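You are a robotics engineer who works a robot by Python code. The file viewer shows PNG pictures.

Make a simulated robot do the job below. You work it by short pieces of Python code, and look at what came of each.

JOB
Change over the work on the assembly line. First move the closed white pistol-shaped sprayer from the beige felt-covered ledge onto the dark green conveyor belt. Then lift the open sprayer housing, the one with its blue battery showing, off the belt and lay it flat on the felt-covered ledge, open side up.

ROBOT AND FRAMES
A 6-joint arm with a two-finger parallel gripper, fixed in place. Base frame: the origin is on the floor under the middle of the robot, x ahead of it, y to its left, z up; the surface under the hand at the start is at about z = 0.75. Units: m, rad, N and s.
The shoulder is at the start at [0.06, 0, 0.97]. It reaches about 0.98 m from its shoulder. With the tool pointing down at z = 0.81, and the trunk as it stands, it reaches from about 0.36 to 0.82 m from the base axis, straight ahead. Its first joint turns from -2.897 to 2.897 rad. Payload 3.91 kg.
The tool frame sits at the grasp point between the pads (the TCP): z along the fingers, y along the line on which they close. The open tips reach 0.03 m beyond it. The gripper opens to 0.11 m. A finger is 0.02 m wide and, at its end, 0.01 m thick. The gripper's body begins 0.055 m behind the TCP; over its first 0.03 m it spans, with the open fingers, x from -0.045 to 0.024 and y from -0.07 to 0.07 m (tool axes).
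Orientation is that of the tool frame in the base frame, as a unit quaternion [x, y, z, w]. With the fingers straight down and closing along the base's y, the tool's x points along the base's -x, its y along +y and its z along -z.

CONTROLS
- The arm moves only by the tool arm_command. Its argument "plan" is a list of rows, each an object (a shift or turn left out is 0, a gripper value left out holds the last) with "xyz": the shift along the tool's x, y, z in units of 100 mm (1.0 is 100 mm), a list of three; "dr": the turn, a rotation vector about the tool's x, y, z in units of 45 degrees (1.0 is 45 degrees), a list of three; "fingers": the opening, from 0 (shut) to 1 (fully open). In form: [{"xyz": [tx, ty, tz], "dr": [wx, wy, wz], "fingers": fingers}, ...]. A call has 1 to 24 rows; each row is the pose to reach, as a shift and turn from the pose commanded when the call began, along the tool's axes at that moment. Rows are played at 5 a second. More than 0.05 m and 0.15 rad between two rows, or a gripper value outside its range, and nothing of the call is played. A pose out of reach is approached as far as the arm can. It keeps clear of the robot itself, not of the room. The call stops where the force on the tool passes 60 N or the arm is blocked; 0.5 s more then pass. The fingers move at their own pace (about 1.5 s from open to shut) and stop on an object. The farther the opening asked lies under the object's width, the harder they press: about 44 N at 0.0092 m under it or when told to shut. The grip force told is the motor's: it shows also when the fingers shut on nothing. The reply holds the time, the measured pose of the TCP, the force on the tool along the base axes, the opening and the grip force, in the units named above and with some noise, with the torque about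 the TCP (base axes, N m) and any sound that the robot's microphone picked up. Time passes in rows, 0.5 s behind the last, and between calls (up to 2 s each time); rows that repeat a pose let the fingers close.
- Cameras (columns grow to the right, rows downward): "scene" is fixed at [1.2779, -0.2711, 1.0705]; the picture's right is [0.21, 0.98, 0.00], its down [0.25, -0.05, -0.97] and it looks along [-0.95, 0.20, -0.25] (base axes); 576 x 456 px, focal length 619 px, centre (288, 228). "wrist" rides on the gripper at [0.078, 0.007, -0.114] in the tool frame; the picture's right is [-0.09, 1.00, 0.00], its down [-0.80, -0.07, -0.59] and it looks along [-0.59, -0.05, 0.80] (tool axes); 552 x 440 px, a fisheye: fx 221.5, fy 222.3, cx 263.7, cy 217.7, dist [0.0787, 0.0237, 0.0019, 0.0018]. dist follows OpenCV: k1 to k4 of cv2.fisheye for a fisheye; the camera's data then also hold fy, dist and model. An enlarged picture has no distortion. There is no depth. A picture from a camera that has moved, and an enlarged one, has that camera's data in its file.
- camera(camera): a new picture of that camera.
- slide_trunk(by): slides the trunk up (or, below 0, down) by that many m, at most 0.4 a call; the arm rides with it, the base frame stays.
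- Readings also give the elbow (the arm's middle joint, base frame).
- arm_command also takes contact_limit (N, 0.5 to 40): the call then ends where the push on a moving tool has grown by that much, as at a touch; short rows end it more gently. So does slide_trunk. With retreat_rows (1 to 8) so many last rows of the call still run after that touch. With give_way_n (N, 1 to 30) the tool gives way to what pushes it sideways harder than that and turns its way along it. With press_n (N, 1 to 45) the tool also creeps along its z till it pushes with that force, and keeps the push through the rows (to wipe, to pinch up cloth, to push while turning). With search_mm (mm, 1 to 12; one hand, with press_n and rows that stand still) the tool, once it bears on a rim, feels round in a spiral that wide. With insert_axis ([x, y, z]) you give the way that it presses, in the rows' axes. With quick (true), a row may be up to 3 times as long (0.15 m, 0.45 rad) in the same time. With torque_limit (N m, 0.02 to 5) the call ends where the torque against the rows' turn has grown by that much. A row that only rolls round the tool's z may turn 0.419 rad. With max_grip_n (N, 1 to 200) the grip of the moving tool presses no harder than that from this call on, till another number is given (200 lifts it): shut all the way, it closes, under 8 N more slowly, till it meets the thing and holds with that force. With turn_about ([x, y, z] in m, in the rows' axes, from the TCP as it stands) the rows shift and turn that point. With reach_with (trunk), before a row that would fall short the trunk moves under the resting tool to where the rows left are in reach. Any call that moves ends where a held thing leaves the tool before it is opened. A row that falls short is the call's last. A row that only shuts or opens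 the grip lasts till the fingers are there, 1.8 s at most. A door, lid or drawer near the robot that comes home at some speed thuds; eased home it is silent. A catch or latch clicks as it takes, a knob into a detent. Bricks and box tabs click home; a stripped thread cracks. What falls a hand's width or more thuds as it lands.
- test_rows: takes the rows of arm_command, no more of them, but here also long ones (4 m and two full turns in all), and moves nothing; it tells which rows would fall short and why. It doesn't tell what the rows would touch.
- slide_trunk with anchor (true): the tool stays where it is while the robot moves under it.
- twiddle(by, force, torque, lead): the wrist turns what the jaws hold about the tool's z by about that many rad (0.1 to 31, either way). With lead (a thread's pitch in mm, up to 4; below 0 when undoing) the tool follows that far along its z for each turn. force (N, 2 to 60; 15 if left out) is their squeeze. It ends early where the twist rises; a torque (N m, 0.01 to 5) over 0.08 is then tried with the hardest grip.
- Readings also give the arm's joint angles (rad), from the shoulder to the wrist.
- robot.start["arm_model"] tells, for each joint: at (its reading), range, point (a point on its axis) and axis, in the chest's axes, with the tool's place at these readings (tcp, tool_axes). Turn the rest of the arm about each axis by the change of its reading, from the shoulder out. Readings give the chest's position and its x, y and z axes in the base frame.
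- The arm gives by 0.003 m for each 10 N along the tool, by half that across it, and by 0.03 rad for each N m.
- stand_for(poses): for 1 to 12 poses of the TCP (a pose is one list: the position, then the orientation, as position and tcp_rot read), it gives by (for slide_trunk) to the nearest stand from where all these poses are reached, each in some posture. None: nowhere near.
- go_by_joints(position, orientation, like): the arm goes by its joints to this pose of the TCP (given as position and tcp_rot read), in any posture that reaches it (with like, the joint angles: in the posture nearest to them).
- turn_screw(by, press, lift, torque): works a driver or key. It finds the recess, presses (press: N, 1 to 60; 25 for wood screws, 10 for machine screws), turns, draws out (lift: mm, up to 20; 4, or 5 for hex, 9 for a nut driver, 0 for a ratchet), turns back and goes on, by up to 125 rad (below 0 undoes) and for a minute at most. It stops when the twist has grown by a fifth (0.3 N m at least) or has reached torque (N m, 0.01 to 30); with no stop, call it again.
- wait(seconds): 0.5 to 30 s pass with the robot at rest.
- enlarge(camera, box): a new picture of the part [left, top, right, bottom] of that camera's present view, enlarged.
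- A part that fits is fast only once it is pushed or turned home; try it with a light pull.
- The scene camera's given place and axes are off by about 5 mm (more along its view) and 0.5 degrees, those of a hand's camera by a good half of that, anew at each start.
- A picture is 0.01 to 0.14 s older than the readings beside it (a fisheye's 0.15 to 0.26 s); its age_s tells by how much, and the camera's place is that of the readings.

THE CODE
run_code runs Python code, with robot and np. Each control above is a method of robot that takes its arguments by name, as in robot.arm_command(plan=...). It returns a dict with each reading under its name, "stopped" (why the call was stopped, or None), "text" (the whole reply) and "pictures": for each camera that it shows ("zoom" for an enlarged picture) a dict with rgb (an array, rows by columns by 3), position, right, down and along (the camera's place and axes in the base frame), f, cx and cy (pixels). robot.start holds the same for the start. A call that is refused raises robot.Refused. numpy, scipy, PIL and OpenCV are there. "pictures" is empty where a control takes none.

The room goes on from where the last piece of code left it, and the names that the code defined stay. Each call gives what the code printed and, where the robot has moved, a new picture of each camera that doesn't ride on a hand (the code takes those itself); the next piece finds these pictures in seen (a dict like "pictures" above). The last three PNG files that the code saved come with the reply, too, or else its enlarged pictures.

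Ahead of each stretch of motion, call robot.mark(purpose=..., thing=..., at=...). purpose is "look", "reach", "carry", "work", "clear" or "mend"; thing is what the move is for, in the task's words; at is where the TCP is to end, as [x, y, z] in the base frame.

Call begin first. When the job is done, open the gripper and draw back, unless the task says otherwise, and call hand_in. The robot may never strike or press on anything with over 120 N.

Request:
begin()

```text
The code runs in /workdir/runs/start0.
t: 0.0
position: [0.2627, -0.34, 1.0293]
tcp_rot: [0.001, 1.0, 0.001, -0.001]
contact_force: [1.1, 0.7, 0.2]
wrist_torque: [0.01, 0.0, -0.04]
width: 0.11
finger_force: 0.0
joint angles: [1.033, 0.03, 0.0, 2.009, 0.0, 1.101, -1.033]
elbow: [0.0866, -0.0436, 1.372]
trunk travel left (down, up): [-0.395, 0.215]
chest position: [-0.0004, 0.0005, 0.9703]
chest axes: [[1.0, -0.0001, 0.0], [0.0001, 1.0, 0.0], [0.0, 0.0, 1.0]]
at 0 s; pictures: scene
```

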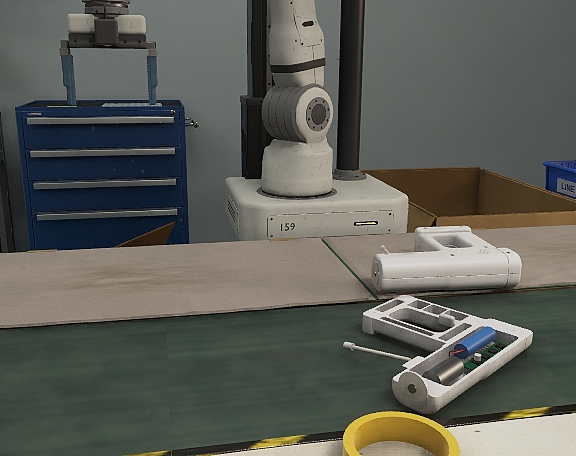

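```python
from PIL import Image
import json
s=robot.start
print({k:(v if k not in('pictures',) else list(v.keys())) for k,v in s.items()})
p=s['pictures']['scene']
print({k:v for k,v in p.items() if k!='rgb'})
z=robot.enlarge(camera='scene',box=[330,200,570,430])
Image.fromarray(z['pictures']['zoom']['rgb']).save('z1.png')
print({k:v for k,v in z['pictures']['zoom'].items() if k!='rgb'})
w=robot.camera(camera='wrist')
print({k:v for k,v in w['pictures']['wrist'].items() if k!='rgb'})
Image.fromarray(w['pictures']['wrist']['rgb']).save('w0.png')
```

```text
{'stopped': None, 'text': 't: 0.0\nposition: [0.2627, -0.34, 1.0293]\ntcp_rot: [0.001, 1.0, 0.001, -0.001]\ncontact_force: [1.1, 0.7, 0.2]\nwrist_torque: [0.01, 0.0, -0.04]\nwidth: 0.11\nfinger_force: 0.0\njoint angles: [1.033, 0.03, 0.0, 2.009, 0.0, 1.101, -1.033]\nelbow: [0.0866, -0.0436, 1.372]\ntrunk travel left (down, up): [-0.395, 0.215]\nchest position: [-0.0004, 0.0005, 0.9703]\nchest axes: [[1.0, -0.0001, 0.0], [0.0001, 1.0, 0.0], [0.0, 0.0, 1.0]]', 't': 0.0, 'position': [0.2627, -0.34, 1.0293], 'tcp_rot': [0.001, 1.0, 0.001, -0.001], 'contact_force': [1.1, 0.7, 0.2], 'wrist_torque': [0.01, 0.0, -0.04], 'width': 0.11, 'finger_force': 0.0, 'joint angles': [1.033, 0.03, 0.0, 2.009, 0.0, 1.101, -1.033], 'elbow': [0.0866, -0.0436, 1.372], 'trunk travel left (down, up)': [-0.395, 0.215], 'chest position': [-0.0004, 0.0005, 0.9703], 'chest axes': [[1.0, -0.0001, 0.0], [0.0001, 1.0, 0.0], [0.0, 0.0, 1.0]], 'pictures': ['scene', 'wrist'], 'arm_model': {'at': [1.03393, 0.03037, 0.0, 2.00922, 0.0, 1.10218, -1.03358], 'range': [[-2.86234, 2.86234], [-1.46608, 2.05949], [0.0, 0.0], [0.03491, 2.56563], [-2.86234, 2.86234], [-2.00713, 2.00713], [-3.00197, 3.00197]], 'point': [[0.06, 0.0, -0.1598], [0.06, 0.0, 0.0002], [0.0618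, -0.0031, 0.1201], [0.0855, -0.0429, 0.3988], [0.1483, -0.1483, 0.3791], [0.2631, -0.3412, 0.2654], [0.2631, -0.3412, 0.1954]], 'axis': [[0.0, 0.0, -1.0], [0.8593, 0.5115, 0.0], [0.0, 0.0, 0.0], [0.8593, 0.5115, 0.0], [0.4564, -0.7666, -0.4517], [0.8593, 0.5115, -0.0001], [-0.0001, 0.0, -1.0]], 'slides': [False, False, False, False, False, False, False], 'tcp': [0.2631, -0.3412, 0.0604], 'tool_axes': [[-1.0, 0.0002, 0.0001], [0.0002, 1.0, 0.0], [-0.0001, 0.0, -1.0]]}}
{'position': array([ 1.2779, -0.2711,  1.0705]), 'right': array([0.2101, 0.9777, 0.    ]), 'down': array([ 0.2483, -0.0534, -0.9672]), 'along': array([-0.9456,  0.2032, -0.254 ]), 'f': 619.2, 'cx': 288.0, 'cy': 228.0, 'age_s': 0.088}
{'position': array([ 1.2779, -0.2711,  1.0705]), 'right': array([0.2101, 0.9777, 0.    ]), 'down': array([ 0.2483, -0.0534, -0.9672]), 'along': array([-0.9456,  0.2032, -0.254 ]), 'f': 1227.6, 'cx': 5.0, 'cy': 55.5, 'age_s': 0.088}
{'position': array([ 0.1861, -0.3336,  1.1427]), 'right': array([8.790e-02, 9.961e-01, 1.000e-04]), 'down': array([ 0.8009, -0.0707,  0.5946]), 'along': array([ 0.5923, -0.0521, -0.8041]), 'f': 221.5, 'cx': 263.7, 'cy': 217.7, 'fy': 222.3, 'dist': array([0.0787, 0.0237, 0.0019, 0.0018]), 'model': 'fisheye', 'age_s': 0.161}
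at 0 s; pictures: z1.png, w0.png
```

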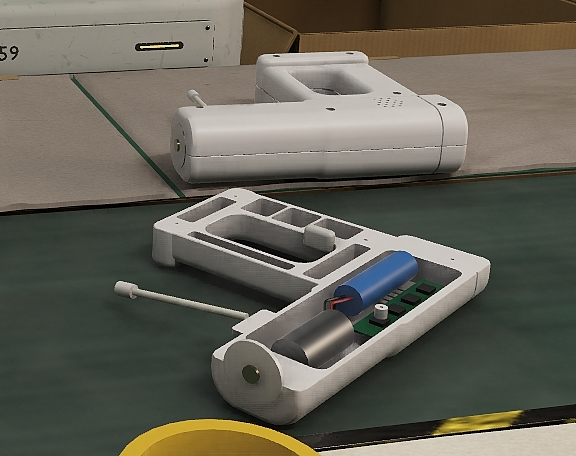

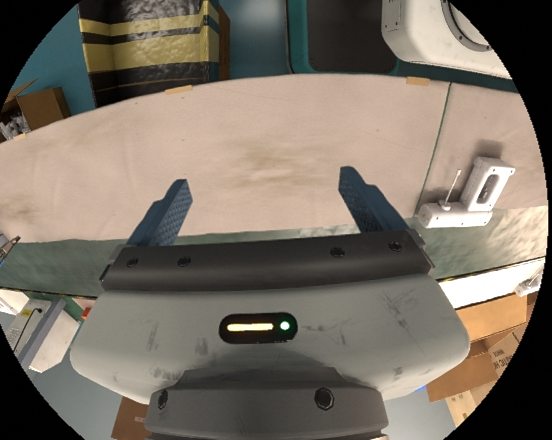

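```python
import cv2
from scipy.spatial.transform import Rotation as R
def ray(p,u,v):
    if p.get('model')=='fisheye':
        K=np.array([[p['f'],0,p['cx']],[0,p['fy'],p['cy']],[0,0,1]])
        xy=cv2.fisheye.undistortPoints(np.array([[[u,v]]],float),K,np.array(p['dist'],float))[0,0]
    else:
        xy=[(u-p['cx'])/p['f'],(v-p['cy'])/p.get('fy',p['f'])]
    d=np.array(p['right'])*xy[0]+np.array(p['down'])*xy[1]+np.array(p['along'])
    return np.array(p['position'],float),d/np.linalg.norm(d)
def atz(p,u,v,z):
    o,d=ray(p,u,v); return o+d*(z-o[2])/d[2]
def proj(p,P):
    q=np.array(P,float)-p['position']
    c=np.array([q@p['right'],q@p['down'],q@p['along']])
    if p.get('model')=='fisheye':
        r=np.hypot(c[0],c[1]); th=np.arctan2(r,c[2]); k=p['dist']
        td=th*(1+k[0]*th**2+k[1]*th**4+k[2]*th**6+k[3]*th**8)
        return np.array([p['cx']+p['f']*td*c[0]/r,p['cy']+p['fy']*td*c[1]/r])
    return np.array([p['cx']+p['f']*c[0]/c[2],p['cy']+p.get('fy',p['f'])*c[1]/c[2]])
def tri(*obs):
    A=np.zeros((3,3));b=np.zeros(3);rs=[]
    for p,u,v in obs:
        o,d=ray(p,u,v);M=np.eye(3)-np.outer(d,d);A+=M;b+=M@o;rs.append((o,M))
    X=np.linalg.solve(A,b)
    return X,[float(np.linalg.norm(M@(X-o))) for o,M in rs]
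def zoom(cam,box,name):
    z=robot.enlarge(camera=cam,box=box)['pictures']['zoom']
    Image.fromarray(z['rgb']).save(name); return z
np.set_printoptions(precision=4,suppress=True)
S0=s['pictures']['scene']; W0=w['pictures']['wrist']
zs1=zoom('scene',[360,200,530,320],'a.png')
zw1=zoom('wrist',[405,135,535,245],'b.png')
zs2=zoom('scene',[335,275,540,430],'c.png')
for z in (zs1,zw1,zs2): print(z['rgb'].shape,{k:v for k,v in z.items() if k!='rgb'})
```

```text
(456, 576, 3) {'position': array([ 1.2779, -0.2711,  1.0705]), 'right': array([0.2101, 0.9777, 0.    ]), 'down': array([ 0.2483, -0.0534, -0.9672]), 'along': array([-0.9456,  0.2032, -0.254 ]), 'f': 2097.9, 'cx': -244.0, 'cy': 119.6, 'age_s': 0.088}
(552, 552, 3) {'position': array([ 0.1861, -0.3336,  1.1427]), 'right': array([0.0879, 0.9961, 0.0001]), 'down': array([ 0.8009, -0.0707,  0.5946]), 'along': array([ 0.5923, -0.0521, -0.8041]), 'f': 438.1, 'cx': -312.3, 'cy': 365.5, 'age_s': 0.161}
(456, 576, 3) {'position': array([ 1.2779, -0.2711,  1.0705]), 'right': array([0.2101, 0.9777, 0.    ]), 'down': array([ 0.2483, -0.0534, -0.9672]), 'along': array([-0.9456,  0.2032, -0.254 ]), 'f': 1739.7, 'cx': -132.1, 'cy': -121.8, 'age_s': 0.088}
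at 0 s; pictures: a.png, b.png, c.png
```

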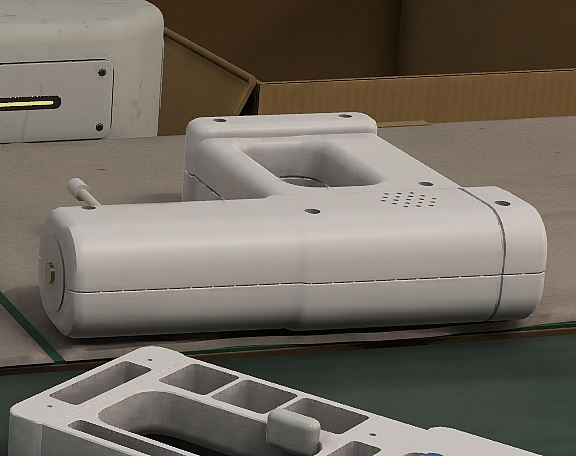

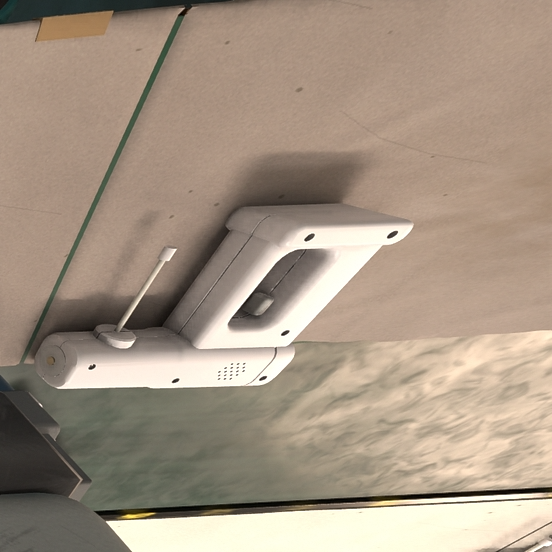

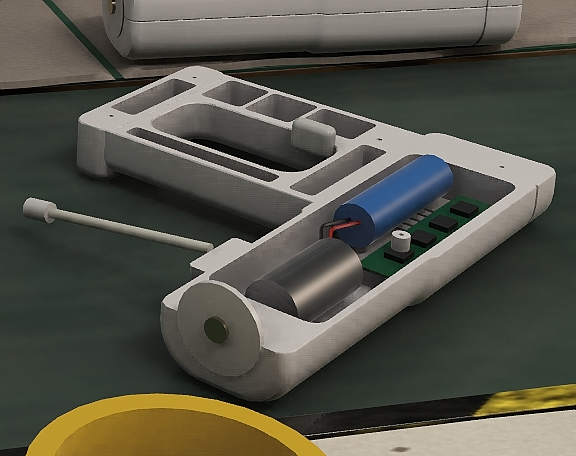

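```python
pairs={'scr_front':((89,208),(92,367)),'scr_mid':((312,211),(175.5,380.5)),'scr_rear':((502,203),(263,378)),'scr_handle':((427,184),(285.5,333)),'scr_b1':((220,120),(309.5,237)),'scr_b2':((345,116),(392.5,234)),'nozzle':((50,273),(51,360)),'tubeend':((76,186),(168,254)),'seam':((62,362),(23,362))}
for k,(a,b) in pairs.items():
    print(k,*tri((zs1,*a),(zw1,*b)))
for z in (0.75,):
  for uv in [(323,238),(378,299),(0,328),(575,286),(0,253),(575,226),(140,452),(575,404)]:
    print(uv,atz(S0,*uv,z))
  for uv in [(23,362),(186,10),(551,332),(300,343),(551,490),(110,512)]:
    print('w',uv,atz(zw1,*uv,z))
```

```text
scr_front [0.4757 0.0416 0.8038] [0.006053644197005922, 0.006053644197005864]
scr_mid [0.5008 0.132  0.804 ] [0.005864009127891639, 0.00586400912789164]
scr_rear [0.5059 0.2178 0.8034] [0.005764593651821372, 0.005764593651821524]
scr_handle [0.4558 0.2112 0.7977] [0.00592771904957081, 0.005927719049570882]
scr_b1 [0.3556 0.1554 0.8045] [0.006444229184931699, 0.006444229184931683]
scr_b2 [0.3592 0.2203 0.8038] [0.0062946319779587645, 0.006294631977958662]
nozzle [0.4833 0.0221 0.779 ] [0.006075117992638207, 0.006075117992638231]
tubeend [0.3719 0.0756 0.7813] [0.006035359688794041, 0.00603535968879395]
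seam [0.5073 0.02   0.7488] [0.00557634971418269, 0.005576349714182465]
(323, 238) [0.1727 0.0351 0.75  ]
(378, 299) [0.4992 0.0268 0.75  ]
(0, 328) [ 0.4941 -0.4744  0.75  ]
(575, 286) [0.5106 0.3347 0.75  ]
(0, 253) [ 0.1478 -0.5486  0.75  ]
(575, 226) [0.1933 0.5676 0.75  ]
(140, 452) [ 0.7971 -0.2975  0.75  ]
(575, 404) [0.8067 0.1174 0.75  ]
w (23, 362) [0.5032 0.0115 0.75  ]
w (186, 10) [0.199  0.0139 0.75  ]
w (551, 332) [0.5117 0.5523 0.75  ]
w (300, 343) [0.5033 0.2987 0.75  ]
w (551, 490) [0.8003 0.8358 0.75  ]
w (110, 512) [0.7992 0.2403 0.75  ]
at 0 s; pictures: none, as the robot has not moved
```

```python
from scipy.spatial.transform import Slerp
R0=R.from_quat([0,1,0,0])
def yawR(deg): return R.from_euler('z',deg,degrees=True)*R0
cmd={'p':np.array(s['position'],float),'R':R.from_quat(s['tcp_rot'])}
def rows_from(poses,fingers=None):
    rows=[]
    for i,(p,Rr) in enumerate(poses):
        r={'xyz':(cmd['R'].inv().apply(p-cmd['p'])/0.1).tolist(),'dr':((cmd['R'].inv()*Rr).as_rotvec()/(np.pi/4)).tolist()}
        if fingers is not None:
            f=fingers[i] if hasattr(fingers,'__len__') else fingers
            if f is not None: r['fingers']=float(f)
        rows.append(r)
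    return rows
def ease(n):
    t=np.arange(1,n+1)/n; return 0.5-0.5*np.cos(np.pi*t)
def line(p1,R1,n):
    sl=Slerp([0,1],R.concatenate([cmd['R'],R1]))
    return [(cmd['p']+(np.array(p1)-cmd['p'])*u,sl(min(u,1))) for u in ease(n)]
def check(poses):
    P=[cmd['p']]+[p for p,_ in poses];Q=[cmd['R']]+[q for _,q in poses]
    return max(np.linalg.norm(a-b) for a,b in zip(P,P[1:])),max((a.inv()*b).magnitude() for a,b in zip(Q,Q[1:]))
def play(poses,fingers=None,**kw):
    r=robot.arm_command(plan=rows_from(poses,fingers),**kw)
    if r['stopped']:
        cmd['p']=np.array(r['position'],float);cmd['R']=R.from_quat(r['tcp_rot'])
    else:
        cmd['p']=np.array(poses[-1][0],float);cmd['R']=poses[-1][1]
    print(r['text']); return r
tgt=np.array([0.489,0.118,0.89])
ps=line(tgt,yawR(86.7),20)
print(check(ps))
t=robot.test_rows(plan=rows_from(ps)); print(t['text'])
```

```text
(np.float64(0.04141675803794877), 0.11851495214006502)
every row is in reach
at 0 s; pictures: scene
```

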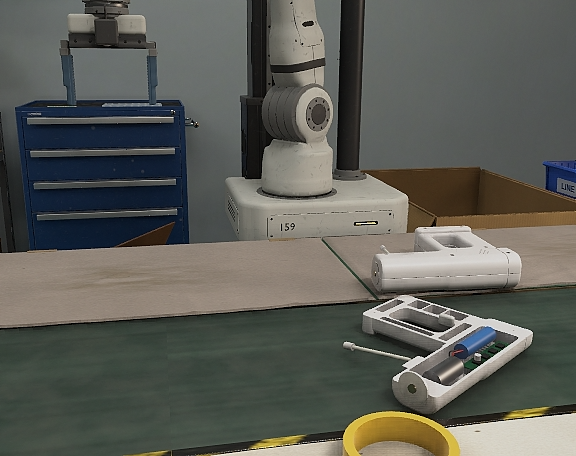

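```python
robot.mark(purpose='reach',thing='closed white sprayer',at=[0.489,0.118,0.785])
r=play(ps)
W1=robot.camera(camera='wrist')['pictures']['wrist']
Image.fromarray(W1['rgb']).resize((1104,880),Image.LANCZOS).save('w1.png')
def ortho(p,z,x0,x1,y0,y1,res=0.0005,name=None,grid=0.05):
    # picture: down=+x, right=+y
    xs=np.arange(x0,x1,res);ys=np.arange(y0,y1,res)
    X,Y=np.meshgrid(xs,ys,indexing='ij')
    q=np.stack([X,Y,np.full_like(X,z)],-1)-p['position']
    a=q@p['right'];b=q@p['down'];c=q@p['along']
    if p.get('model')=='fisheye':
        rr=np.hypot(a,b);th=np.arctan2(rr,c);k=p['dist']
        td=th*(1+k[0]*th**2+k[1]*th**4+k[2]*th**6+k[3]*th**8)
        u=p['cx']+p['f']*td*a/rr;v=p['cy']+p['fy']*td*b/rr
    else:
        u=p['cx']+p['f']*a/c;v=p['cy']+p['f']*b/c;u[c<=0]=-10
    im=cv2.remap(np.ascontiguousarray(p['rgb']),u.astype(np.float32),v.astype(np.float32),cv2.INTER_CUBIC)
    if grid:
        for x in np.arange(np.ceil(x0/grid)*grid,x1,grid):
            i=int(round((x-x0)/res));cv2.line(im,(0,i),(im.shape[1],i),(255,255,0),1);cv2.putText(im,'%.2f'%x,(2,i-2),0,0.4,(255,0,0),1)
        for y in np.arange(np.ceil(y0/grid)*grid,y1,grid):
            j=int(round((y-y0)/res));cv2.line(im,(j,0),(j,im.shape[0]),(255,255,0),1);cv2.putText(im,'%.2f'%y,(j+2,12),0,0.4,(255,0,0),1)
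    if name: Image.fromarray(im).save(name)
    return im
ortho(W1,0.795,0.3,0.85,-0.1,0.35,0.0006,'o1.png');
```

```text
t: 4.5
position: [0.4884, 0.1167, 0.89]
tcp_rot: [-0.686, 0.728, 0.0, -0.001]
contact_force: [0.4, 1.0, -0.3]
wrist_torque: [0.0, -0.02, 0.02]
width: 0.11
finger_force: 0.0
joint angles: [-0.265, 0.321, 0.0, 2.061, -0.003, 0.761, -1.244]
elbow: [0.216, 0.0418, 1.3367]
joints allow a turn about the tool's z of: [4.189, -1.745]
trunk travel left (down, up): [-0.395, 0.215]
chest position: [-0.0004, 0.0005, 0.9703]
chest axes: [[1.0, -0.0001, 0.0], [0.0001, 1.0, 0.0], [0.0, 0.0, 1.0]]
at 4 s; pictures: scene, w1.png, o1.png
```

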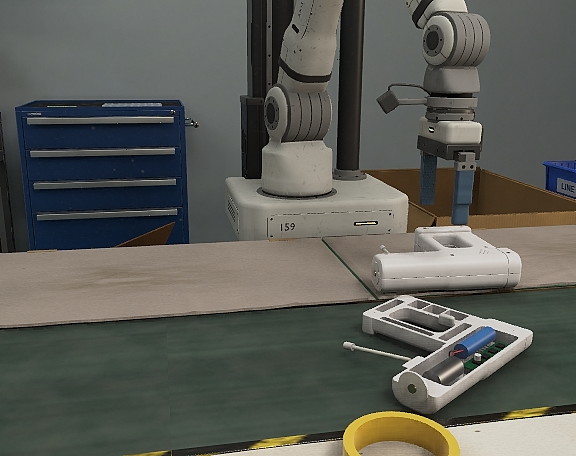

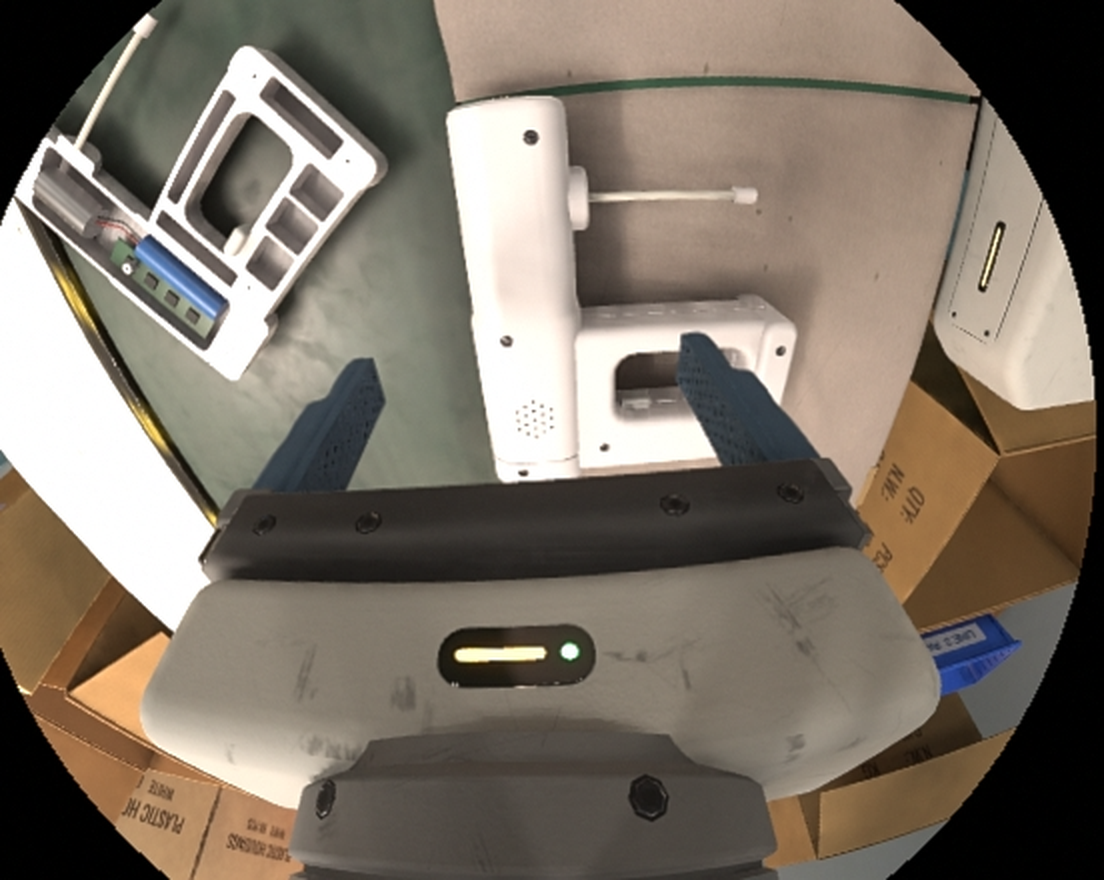

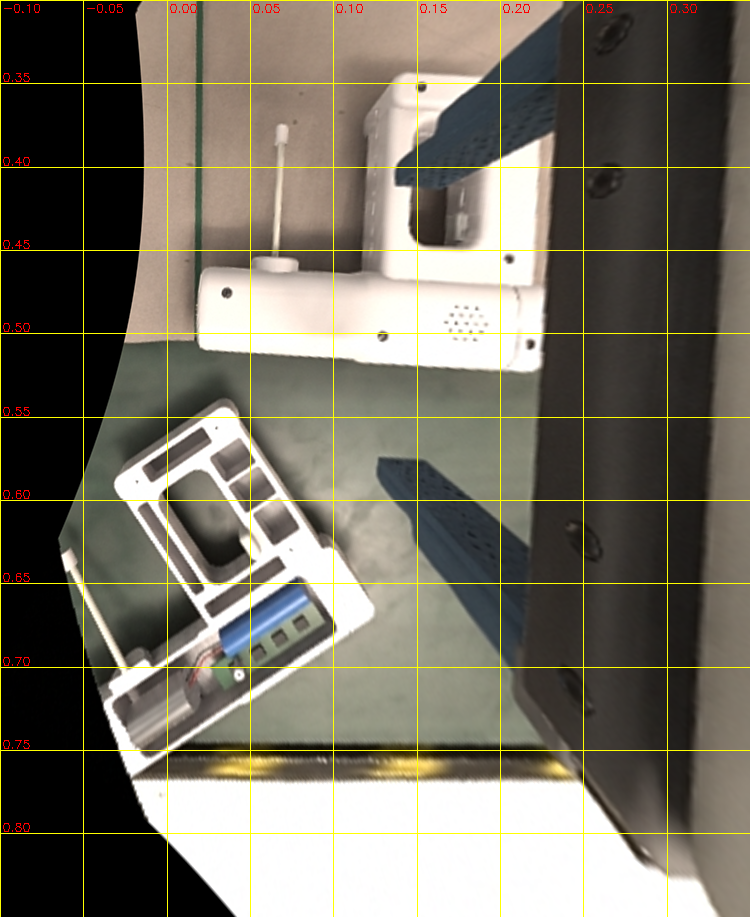

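```python
zw2=zoom('wrist',[205,35,415,250],'a.png')
zw3=zoom('wrist',[5,0,205,200],'b.png')
zs3=zoom('scene',[390,130,510,240],'c.png')
for z in (zw2,zw3,zs3): print(z['rgb'].shape,{k:v for k,v in z.items() if k!='rgb'})
r1=r
```

```text
(552, 552, 3) {'position': array([0.4767, 0.0385, 1.0035]), 'right': array([-0.9895,  0.1449, -0.0012]), 'down': array([0.116 , 0.7969, 0.5928]), 'along': array([ 0.0868,  0.5864, -0.8053]), 'f': 426.6, 'cx': 144.7, 'cy': 481.2, 'age_s': 0.16}
(552, 552, 3) {'position': array([0.4767, 0.0385, 1.0035]), 'right': array([-0.9895,  0.1449, -0.0012]), 'down': array([0.116 , 0.7969, 0.5928]), 'along': array([ 0.0868,  0.5864, -0.8053]), 'f': 267.6, 'cx': 573.6, 'cy': 573.6, 'age_s': 0.16}
(456, 576, 3) {'position': array([ 1.2779, -0.2711,  1.0705]), 'right': array([0.2101, 0.9777, 0.    ]), 'down': array([ 0.2483, -0.0534, -0.9672]), 'along': array([-0.9456,  0.2032, -0.254 ]), 'f': 2566.8, 'cx': -383.6, 'cy': 406.3, 'age_s': 0.054}
at 4 s; pictures: a.png, b.png, c.png
```

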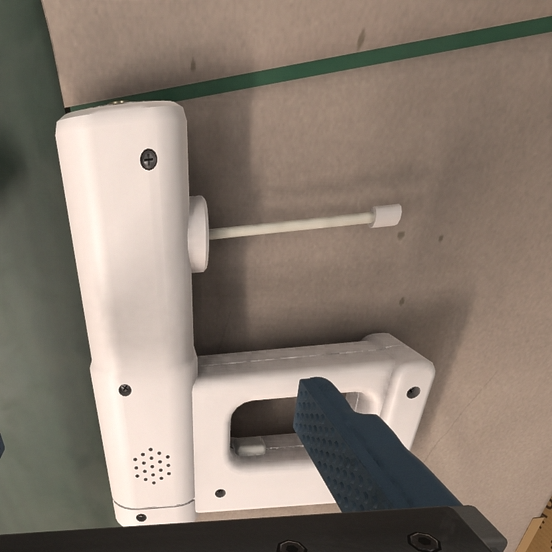

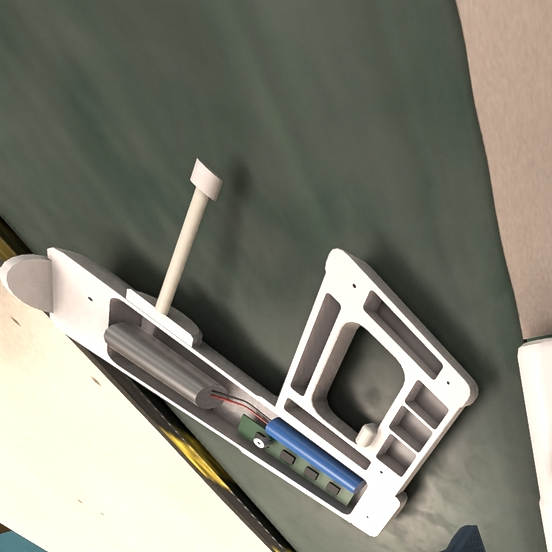

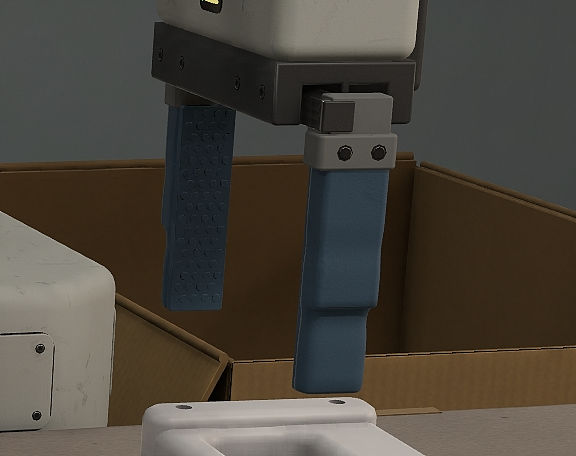

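```python
from scipy.optimize import least_squares
def corr(p,d):
    q=dict(p);B=np.stack([p['right'],p['down'],p['along']],1)
    q['position']=p['position']+B@d[:3];B2=B@R.from_rotvec(d[3:]).as_matrix()
    q['right'],q['down'],q['along']=B2.T;return q
obs={
'scr_front':[('s',zs1,89,208),('w',zw1,92,367),('w',zw2,148.5,159.5)],
'scr_mid':[('s',zs1,312,211),('w',zw1,175.5,380.5),('w',zw2,124.5,390)],
'scr_rear':[('s',zs1,502,203),('w',zw1,263,378),('w',zw2,141,517)],
'scr_handle':[('s',zs1,427,184),('w',zw1,285.5,333),('w',zw2,220,493)],
'scr_b1':[('s',zs1,220,120),('w',zw1,309.5,237),('w',zw2,413,393)],
'scr_b2':[('s',zs1,345,116),('w',zw1,392.5,234)],
'nozzle':[('s',zs1,50,273),('w',zw1,51,360),('w',zw2,118,100)],
'tubeend':[('s',zs1,78,187),('w',zw1,168,254),('w',zw2,387,215.5)],
'sp1':[('w',zw1,171,217),('w',zw2,401,235)],
'sp2':[('w',zw1,190,204),('w',zw2,441,239)],
'sp3':[('w',zw1,217,205),('w',zw2,402,301)],
'hA':[('s',zs2,111,116),('w',zw3,354,286)],
'hB':[('s',zs2,194,78),('w',zw3,448,382)],
'hC':[('s',zs2,380,139),('w',zw3,381,472)],
'hD':[('s',zs2,502,167),('w',zw3,371,517)],
'hbtn':[('s',zs2,401,235),('w',zw3,259,442)],
'htube':[('s',zs2,39,210),('w',zw3,206,179)],
}
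def tool(r,v): return np.array(r['position'])+R.from_quat(r['tcp_rot']).apply(v)
known=[('s',zs3,196,310,tool(r1,[0,.055,.03])),('s',zs3,331,393,tool(r1,[0,-.064,.03])),
('s',S0,72,105,tool(s,[0,-.06,.03])),('s',S0,152,103,tool(s,[0,.06,.03]))]
def BA(obs,known):
    names=list(obs)
    X0=np.concatenate([np.zeros(12)]+[tri(*[(o[1],o[2],o[3]) for o in obs[n]])[0] for n in names])
    def res(x):
        d={'s':x[:6],'w':x[6:12]};out=[x[:3]/np.array([.005,.005,.008]),x[3:6]/0.009,x[6:9]/0.003,x[9:12]/0.005]
        for i,n in enumerate(names):
            P=x[12+3*i:15+3*i]
            for c,p,u,v in obs[n]:
                o,dd=ray(corr(p,d[c]),u,v);out.append(np.cross(P-o,dd)/0.0008)
        for c,p,u,v,P in known:
            o,dd=ray(corr(p,d[c]),u,v);out.append(np.cross(P-o,dd)/0.0015)
        return np.concatenate(out)
    sol=least_squares(res,X0);x=sol.x
    print('cost',sol.cost,'scene',x[:6],'wrist',x[6:12])
    pts={n:x[12+3*i:15+3*i] for i,n in enumerate(names)}
    for n in names: print(n,pts[n])
    return x[:6],x[6:12],pts
dS,dW,pts=BA(obs,known)
ortho(corr(zw2,dW),0.78,0.33,0.55,0,0.25,0.0003,'a.png',0.02);
ortho(corr(zw3,dW),pts['hC'][2],0.53,0.83,-0.11,0.17,0.0003,'b.png',0.02);
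```

```text
cost 11.11956851801721 scene [-0.0012  0.0029  0.0014 -0.0076 -0.0052 -0.0085] wrist [-0.0018  0.0013  0.0027 -0.0014  0.0079 -0.0021]
scr_front [0.4765 0.0394 0.8001]
scr_mid [0.5006 0.1297 0.8011]
scr_rear [0.5047 0.2152 0.8011]
scr_handle [0.4546 0.2083 0.795 ]
scr_b1 [0.3553 0.1522 0.8008]
scr_b2 [0.3583 0.2169 0.8007]
nozzle [0.4852 0.0196 0.7753]
tubeend [0.3727 0.0739 0.7766]
sp1 [0.3505 0.0877 0.7491]
sp2 [0.3359 0.0896 0.7581]
sp3 [0.3428 0.1216 0.7494]
hA [ 0.6037 -0.0212  0.7675]
hB [0.5672 0.032  0.7671]
hC [0.649  0.0832 0.7675]
hD [0.6823 0.1206 0.7663]
hbtn [0.7324 0.0482 0.7672]
htube [ 0.6645 -0.0725  0.7561]
at 4 s; pictures: a.png, b.png
```

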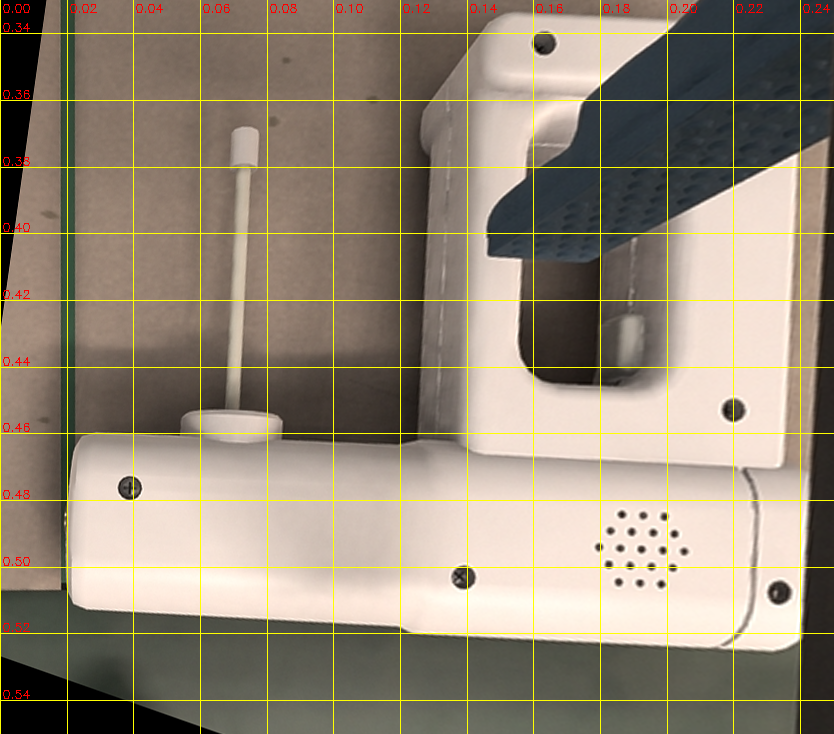

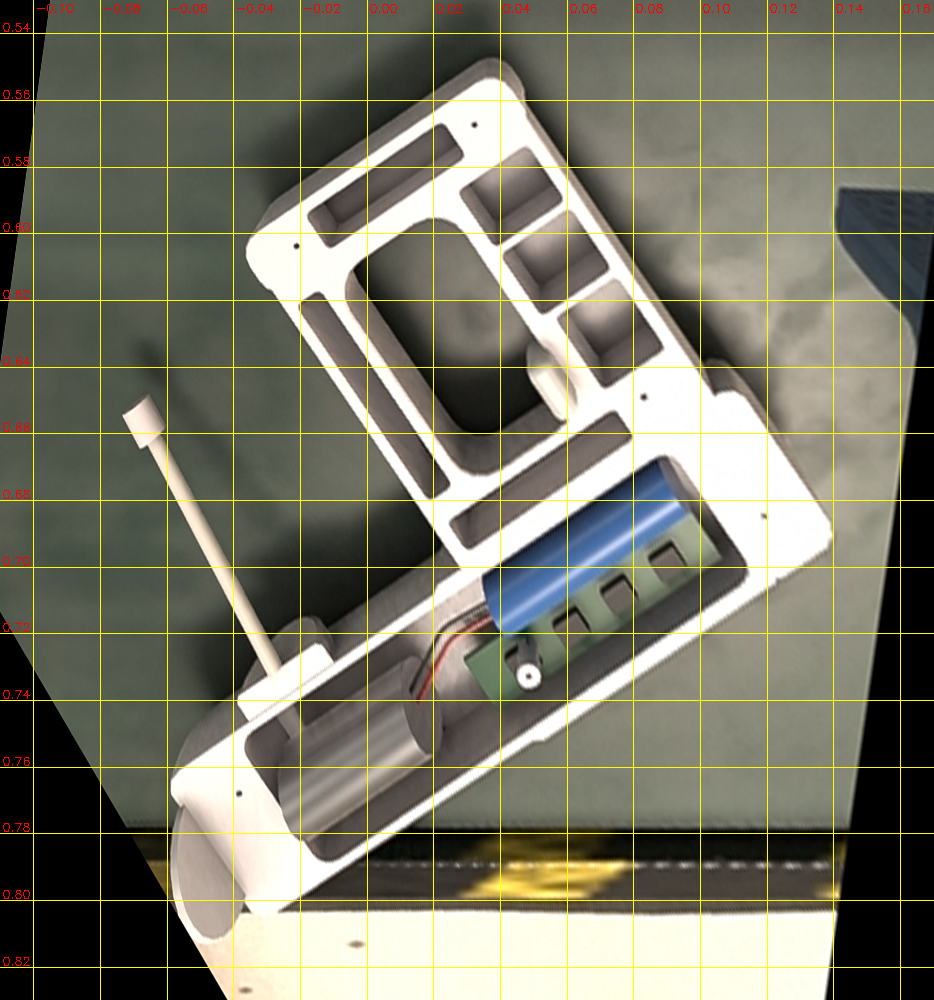

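```python
g1=np.array([0.490,0.110,0.786])
robot.mark(purpose='reach',thing='closed white sprayer',at=g1.tolist())
ps=line(g1,yawR(87.0),8)
f=list(np.linspace(0.97,0.78,8))
r=play(ps,f)
if not r['stopped'] and np.linalg.norm(r['contact_force'])<5:
    r=play([(g1,yawR(87.0))]*2,0.0)
W2=robot.camera(camera='wrist')['pictures']['wrist']
Image.fromarray(W2['rgb']).resize((1104,880),Image.LANCZOS).save('w1.png')
```

```text
t: 6.6
position: [0.4899, 0.1082, 0.7856]
tcp_rot: [-0.687, 0.726, -0.004, 0.0]
contact_force: [0.1, 0.4, -0.1]
wrist_torque: [-0.01, -0.03, -0.01]
width: 0.086
finger_force: 0.1
joint angles: [-0.25, 0.524, 0.0, 2.122, -0.014, 0.492, -1.257]
elbow: [0.2843, 0.0585, 1.2988]
joints allow a turn about the tool's z of: [4.189, -1.745]
trunk travel left (down, up): [-0.395, 0.215]
chest position: [-0.0003, 0.0004, 0.9703]
chest axes: [[1.0, -0.0001, -0.0001], [0.0001, 1.0, 0.0001], [0.0001, -0.0001, 1.0]]
t: 7.9
position: [0.4897, 0.1084, 0.7862]
tcp_rot: [-0.688, 0.726, -0.004, 0.0]
contact_force: [-0.7, -0.6, 0.5]
mean force: [0.06, -0.18, 0.56]
wrist_torque: [0.16, -0.13, -0.02]
width: 0.0538
finger_force: 43.8
joint angles: [-0.25, 0.524, 0.0, 2.121, -0.014, 0.496, -1.257]
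elbow: [0.2822, 0.0584, 1.3002]
joints allow a turn about the tool's z of: [4.189, -1.745]
trunk travel left (down, up): [-0.395, 0.215]
chest position: [-0.0004, 0.0005, 0.9703]
chest axes: [[1.0, -0.0001, 0.0], [0.0001, 1.0, -0.0001], [0.0, 0.0001, 1.0]]
at 8 s; pictures: scene, w1.png
```

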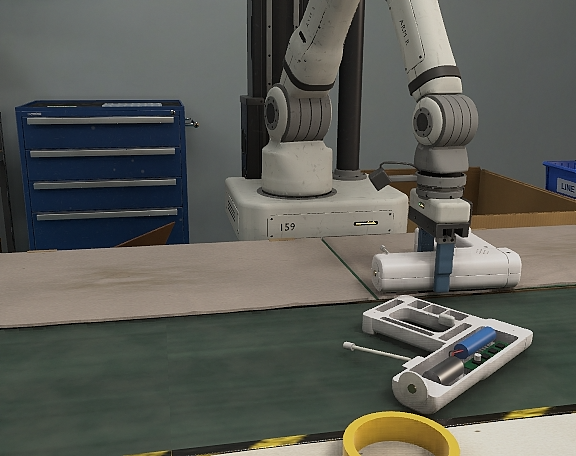

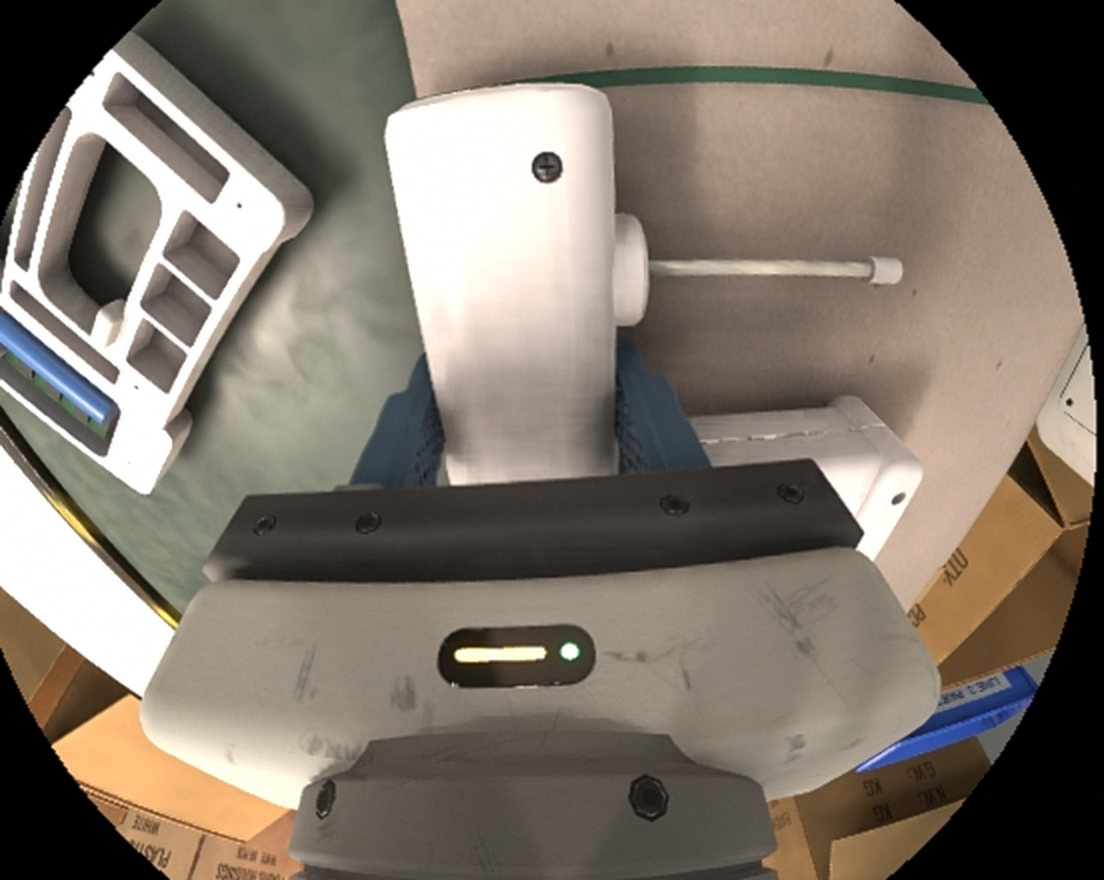

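```python
def bez(ctrl,R1,n,rot_span=(0,1)):
    from math import comb
    C=np.array([cmd['p']]+[np.array(c,float) for c in ctrl]);m=len(C)-1
    tt=np.linspace(0,1,600)
    P=sum(comb(m,k)*((1-tt)**(m-k)*tt**k)[:,None]*C[k] for k in range(m+1))
    L=np.r_[0,np.cumsum(np.linalg.norm(np.diff(P,axis=0),axis=1))];L/=L[-1]
    sl=Slerp([0,1],R.concatenate([cmd['R'],R1]));out=[]
    for u in ease(n):
        p=np.array([np.interp(u,L,P[:,i]) for i in range(3)])
        a=np.clip((u-rot_span[0])/(rot_span[1]-rot_span[0]),0,1)
        out.append((p,sl(a)))
    return out
pl1=np.array([0.711,-0.27,0.778])
robot.mark(purpose='carry',thing='closed white sprayer',at=pl1.tolist())
ps=bez([[0.490,0.110,0.84],[0.500,0.092,0.865]],yawR(87),6)
r=play(ps)
W3=robot.camera(camera='wrist')['pictures']['wrist']
Image.fromarray(W3['rgb']).resize((1104,880),Image.LANCZOS).save('w1.png')
ps=bez([[0.55,-0.02,0.91],[0.711,-0.27,0.92],[0.711,-0.27,0.803]],yawR(87),18)
print(check(ps),robot.test_rows(plan=rows_from(ps+[(pl1-[0,0,0.015],yawR(87))]))['text'])
```

```text
t: 9.5
position: [0.4986, 0.0905, 0.8657]
tcp_rot: [-0.689, 0.725, -0.001, -0.001]
contact_force: [0.4, 0.1, -2.6]
wrist_torque: [-0.15, -0.08, -0.01]
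width: 0.0538
finger_force: 43.5
joint angles: [-0.206, 0.372, 0.0, 2.066, -0.003, 0.702, -1.311]
elbow: [0.2376, 0.0359, 1.3299]
joints allow a turn about the tool's z of: [4.189, -1.571]
trunk travel left (down, up): [-0.395, 0.215]
chest position: [-0.0002, 0.0005, 0.9702]
chest axes: [[1.0, -0.0001, -0.0002], [0.0001, 1.0, 0.0], [0.0002, 0.0, 1.0]]
(np.float64(0.04027513070632219), 0.0) every row is in reach
at 9 s; pictures: scene, w1.png
```

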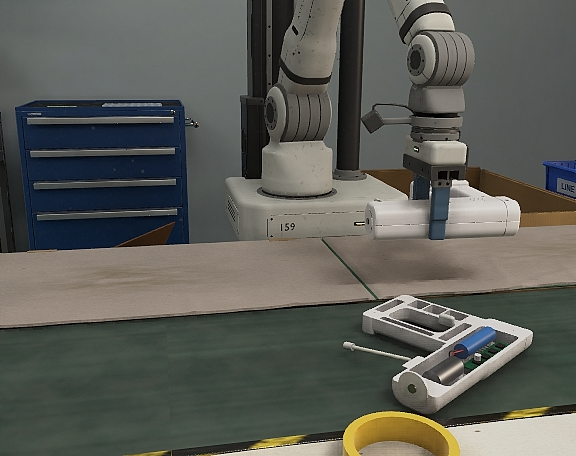

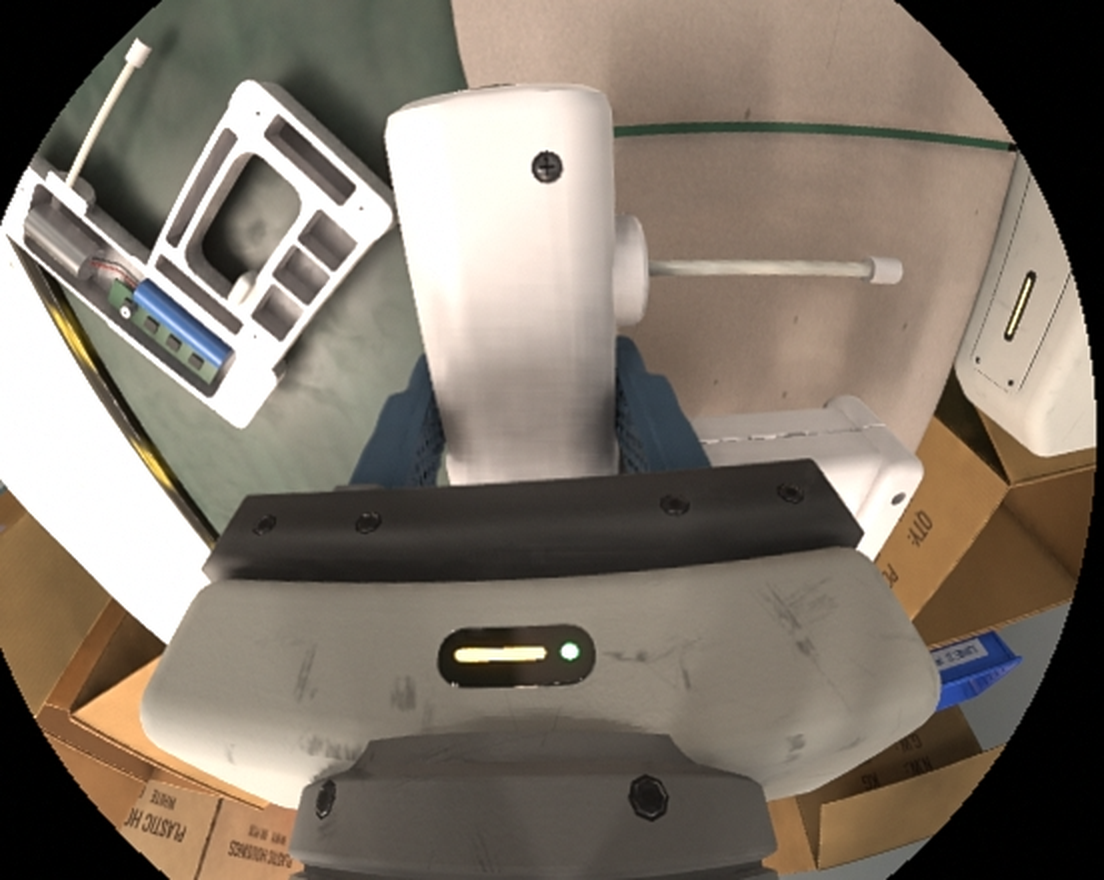

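```python
r=play(ps)
if not r['stopped']:
    ps=[(np.array([0.711,-0.27,z]),yawR(87)) for z in np.arange(0.799,0.7619,-0.003)]
    r=play(ps,contact_limit=4)
W4=robot.camera(camera='wrist')['pictures']['wrist']
Image.fromarray(W4['rgb']).resize((1104,880),Image.LANCZOS).save('w1.png')
zoom('scene',[50,260,330,440],'a.png');
```

```text
t: 14.1
position: [0.7123, -0.273, 0.8243]
tcp_rot: [-0.691, 0.723, -0.002, 0.002]
contact_force: [-7.0, 3.5, 10.6]
wrist_torque: [0.11, 0.25, 0.03]
width: 0.0001
finger_force: 32.4
joint angles: [0.396, 0.997, 0.0, 1.025, 0.002, 1.117, -1.923]
elbow: [0.39, -0.1359, 1.1553]
joints allow a turn about the tool's z of: [4.887, -1.047]
trunk travel left (down, up): [-0.395, 0.215]
chest position: [-0.002, 0.001, 0.969]
chest axes: [[1.0, 0.0, 0.0017], [0.0, 1.0, -0.0006], [-0.0017, 0.0006, 1.0]]
stopped in row 18: the held thing left the tool; the commanded pose is now the measured one
at 14 s; pictures: scene, w1.png, a.png
```

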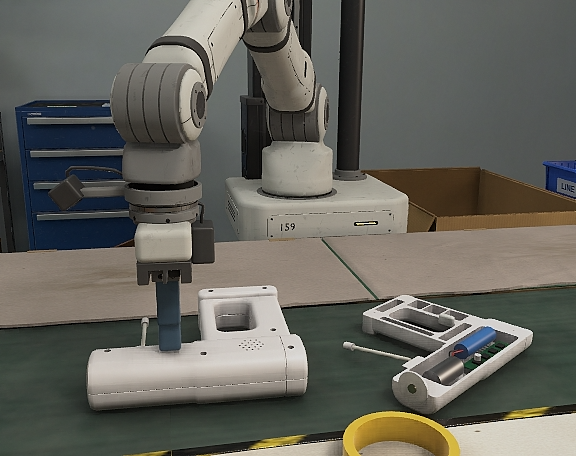

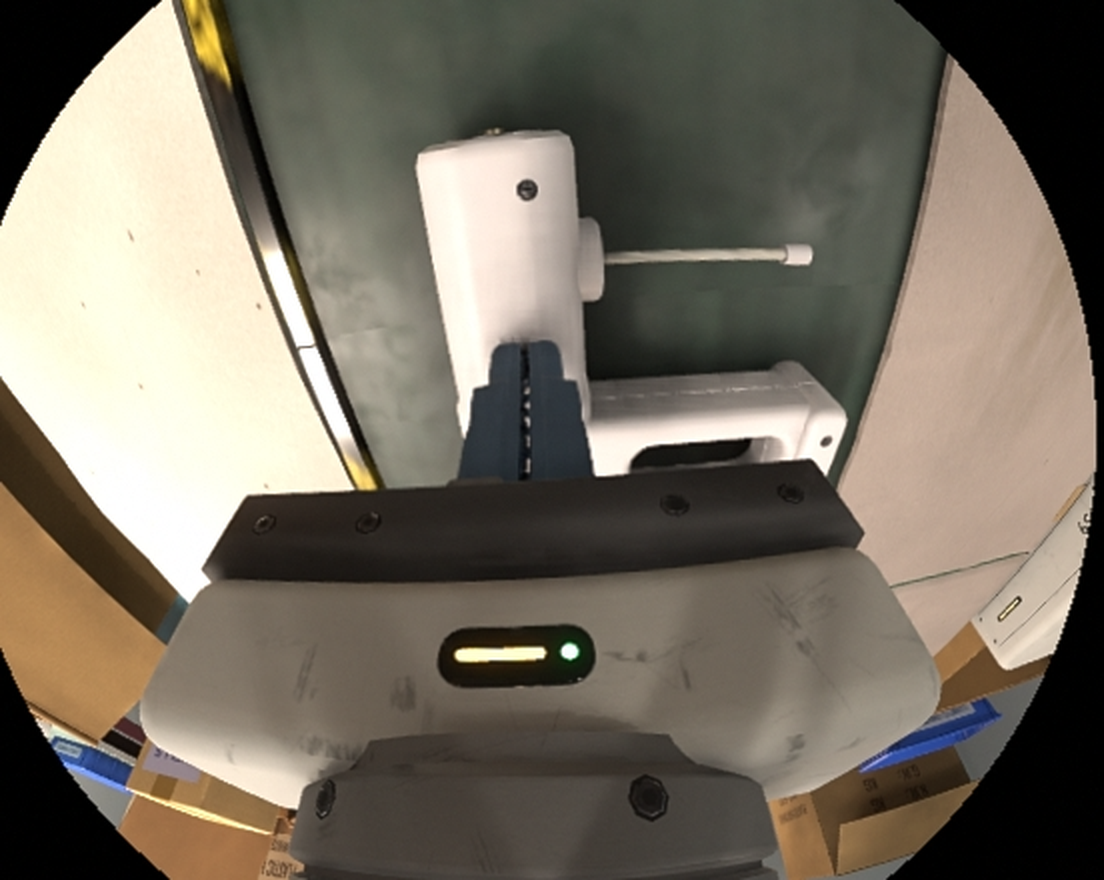

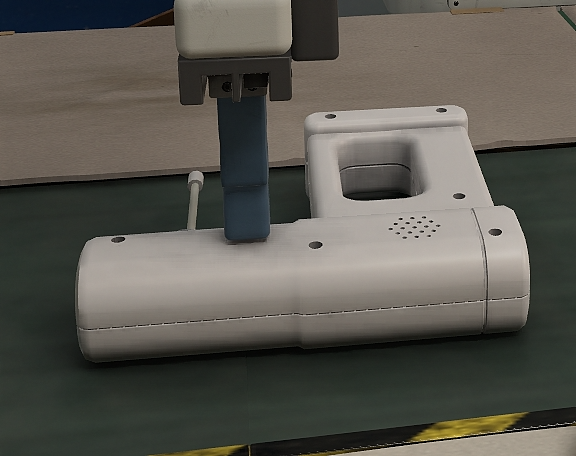

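```python
r4=r
zs4=zoom('scene',[70,270,320,430],'a.png')
zw4=zoom('wrist',[195,50,435,260],'b.png')
ortho(corr(W4,dW),0.742,0.45,0.87,-0.5,-0.05,0.0005,'c.png',0.05);
print([k for k in r])
```

```text
['stopped', 'text', 't', 'position', 'tcp_rot', 'contact_force', 'wrist_torque', 'width', 'finger_force', 'joint angles', 'elbow', "joints allow a turn about the tool's z of", 'trunk travel left (down, up)', 'chest position', 'chest axes', 'stopped in row 18', 'pictures']
at 14 s; pictures: a.png, b.png, c.png
```

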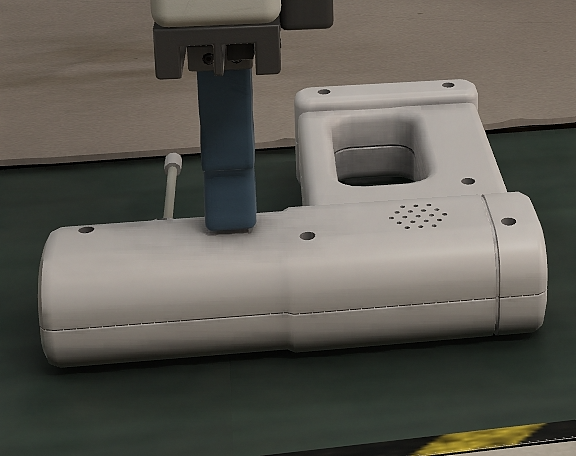

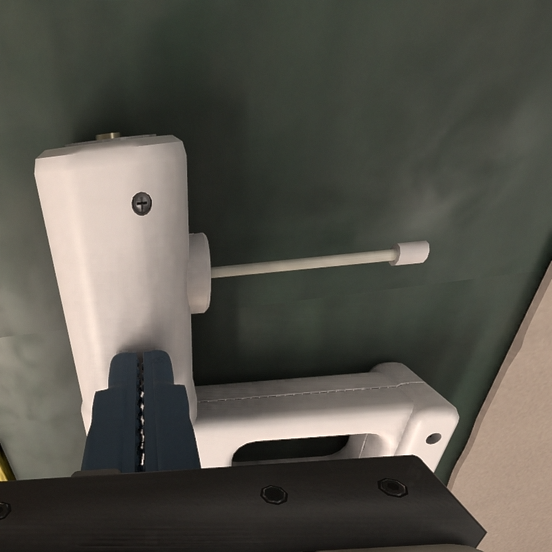

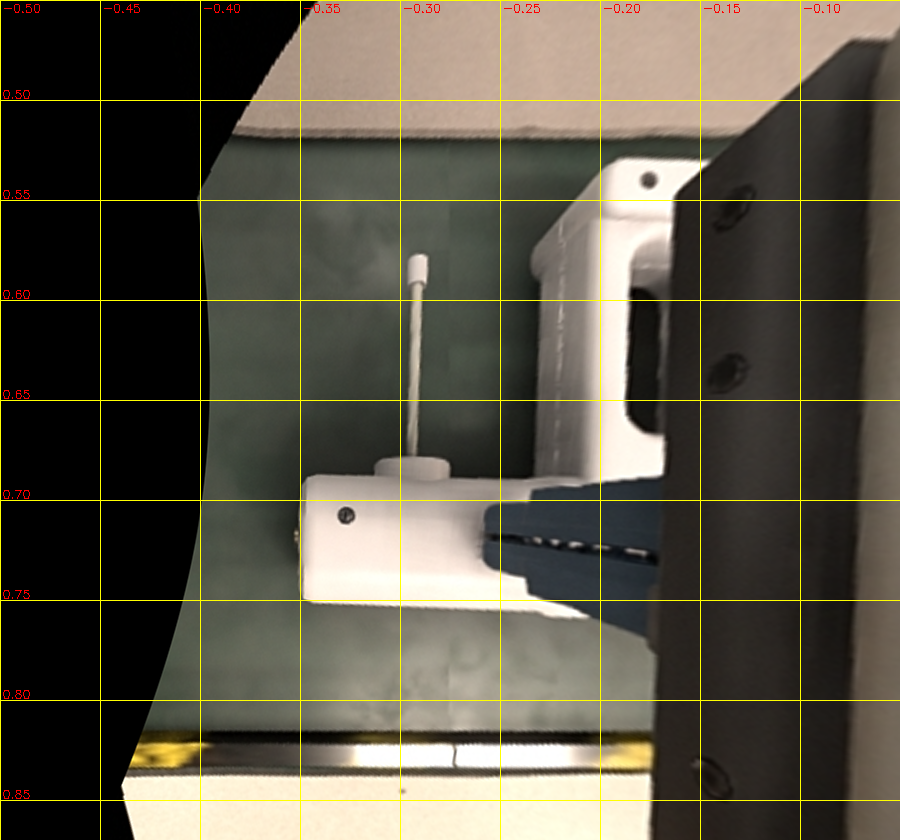

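```python
o4={'scr_front':[('s',zs4,86,229.5),('w',zw4,141.5,204)],'scr_mid':[('s',zs4,307,236)],'scr_rear':[('s',zs4,508,221)],'scr_handle':[('s',zs4,468,181)],'scr_b1':[('s',zs4,324,92),('w',zw4,433,438.5)],'scr_b2':[('s',zs4,448,85)],'tubeend':[('s',zs4,173,161),('w',zw4,411,253)]}
def fitpose(o4,c0,x0):
    def res(x):
        out=[]
        for n,l in o4.items():
            P=R.from_rotvec(x[3:]).apply(pts[n]-c0)+x[:3]
            for c,p,u,v in l:
                o,dd=ray(corr(p,dS if c=='s' else dW),u,v);out.append(np.cross(P-o,dd))
        return np.concatenate(out)
    sol=least_squares(res,x0);print(sol.x[:3],R.from_rotvec(sol.x[3:]).as_euler('ZYX',degrees=True),np.abs(sol.fun).max());return sol.x
fitpose(o4,np.array([0.4897,0.1084,0.7862]),[0.71,-0.27,0.78,0,0,0])
# housing frame
a=pts['hB']-pts['hA'];print(np.degrees(np.arctan2(a[1],a[0])))
def o2w(u,v): return np.array([0.53+v*0.0003,-0.11+u*0.0003])
for nm,(A,B) in {'front':((275,292),(455,553)),'rear':((527,120),(712,392)),'top':((280,912),(530,742)),'top2':((545,740),(825,552)),'under':((335,655),(430,592))}.items():
    A=o2w(*A);B=o2w(*B);d=B-A;print(nm,A,B,np.degrees(np.arctan2(d[1],d[0])))
```

```text
[ 0.7191 -0.2619  0.7811] [1.2654 2.2536 0.2407] 0.003743244357367295
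124.48967823318935
front [ 0.6176 -0.0275] [0.6959 0.0265] 34.59228868750996
rear [0.566  0.0481] [0.6476 0.1036] 34.22146339732628
top [ 0.8036 -0.026 ] [0.7526 0.049 ] 124.21570213243737
top2 [0.752  0.0535] [0.6956 0.1375] 123.87853980510967
under [ 0.7265 -0.0095] [0.7076 0.019 ] 123.55066201150004
at 14 s; pictures: none, as the robot has not moved
```

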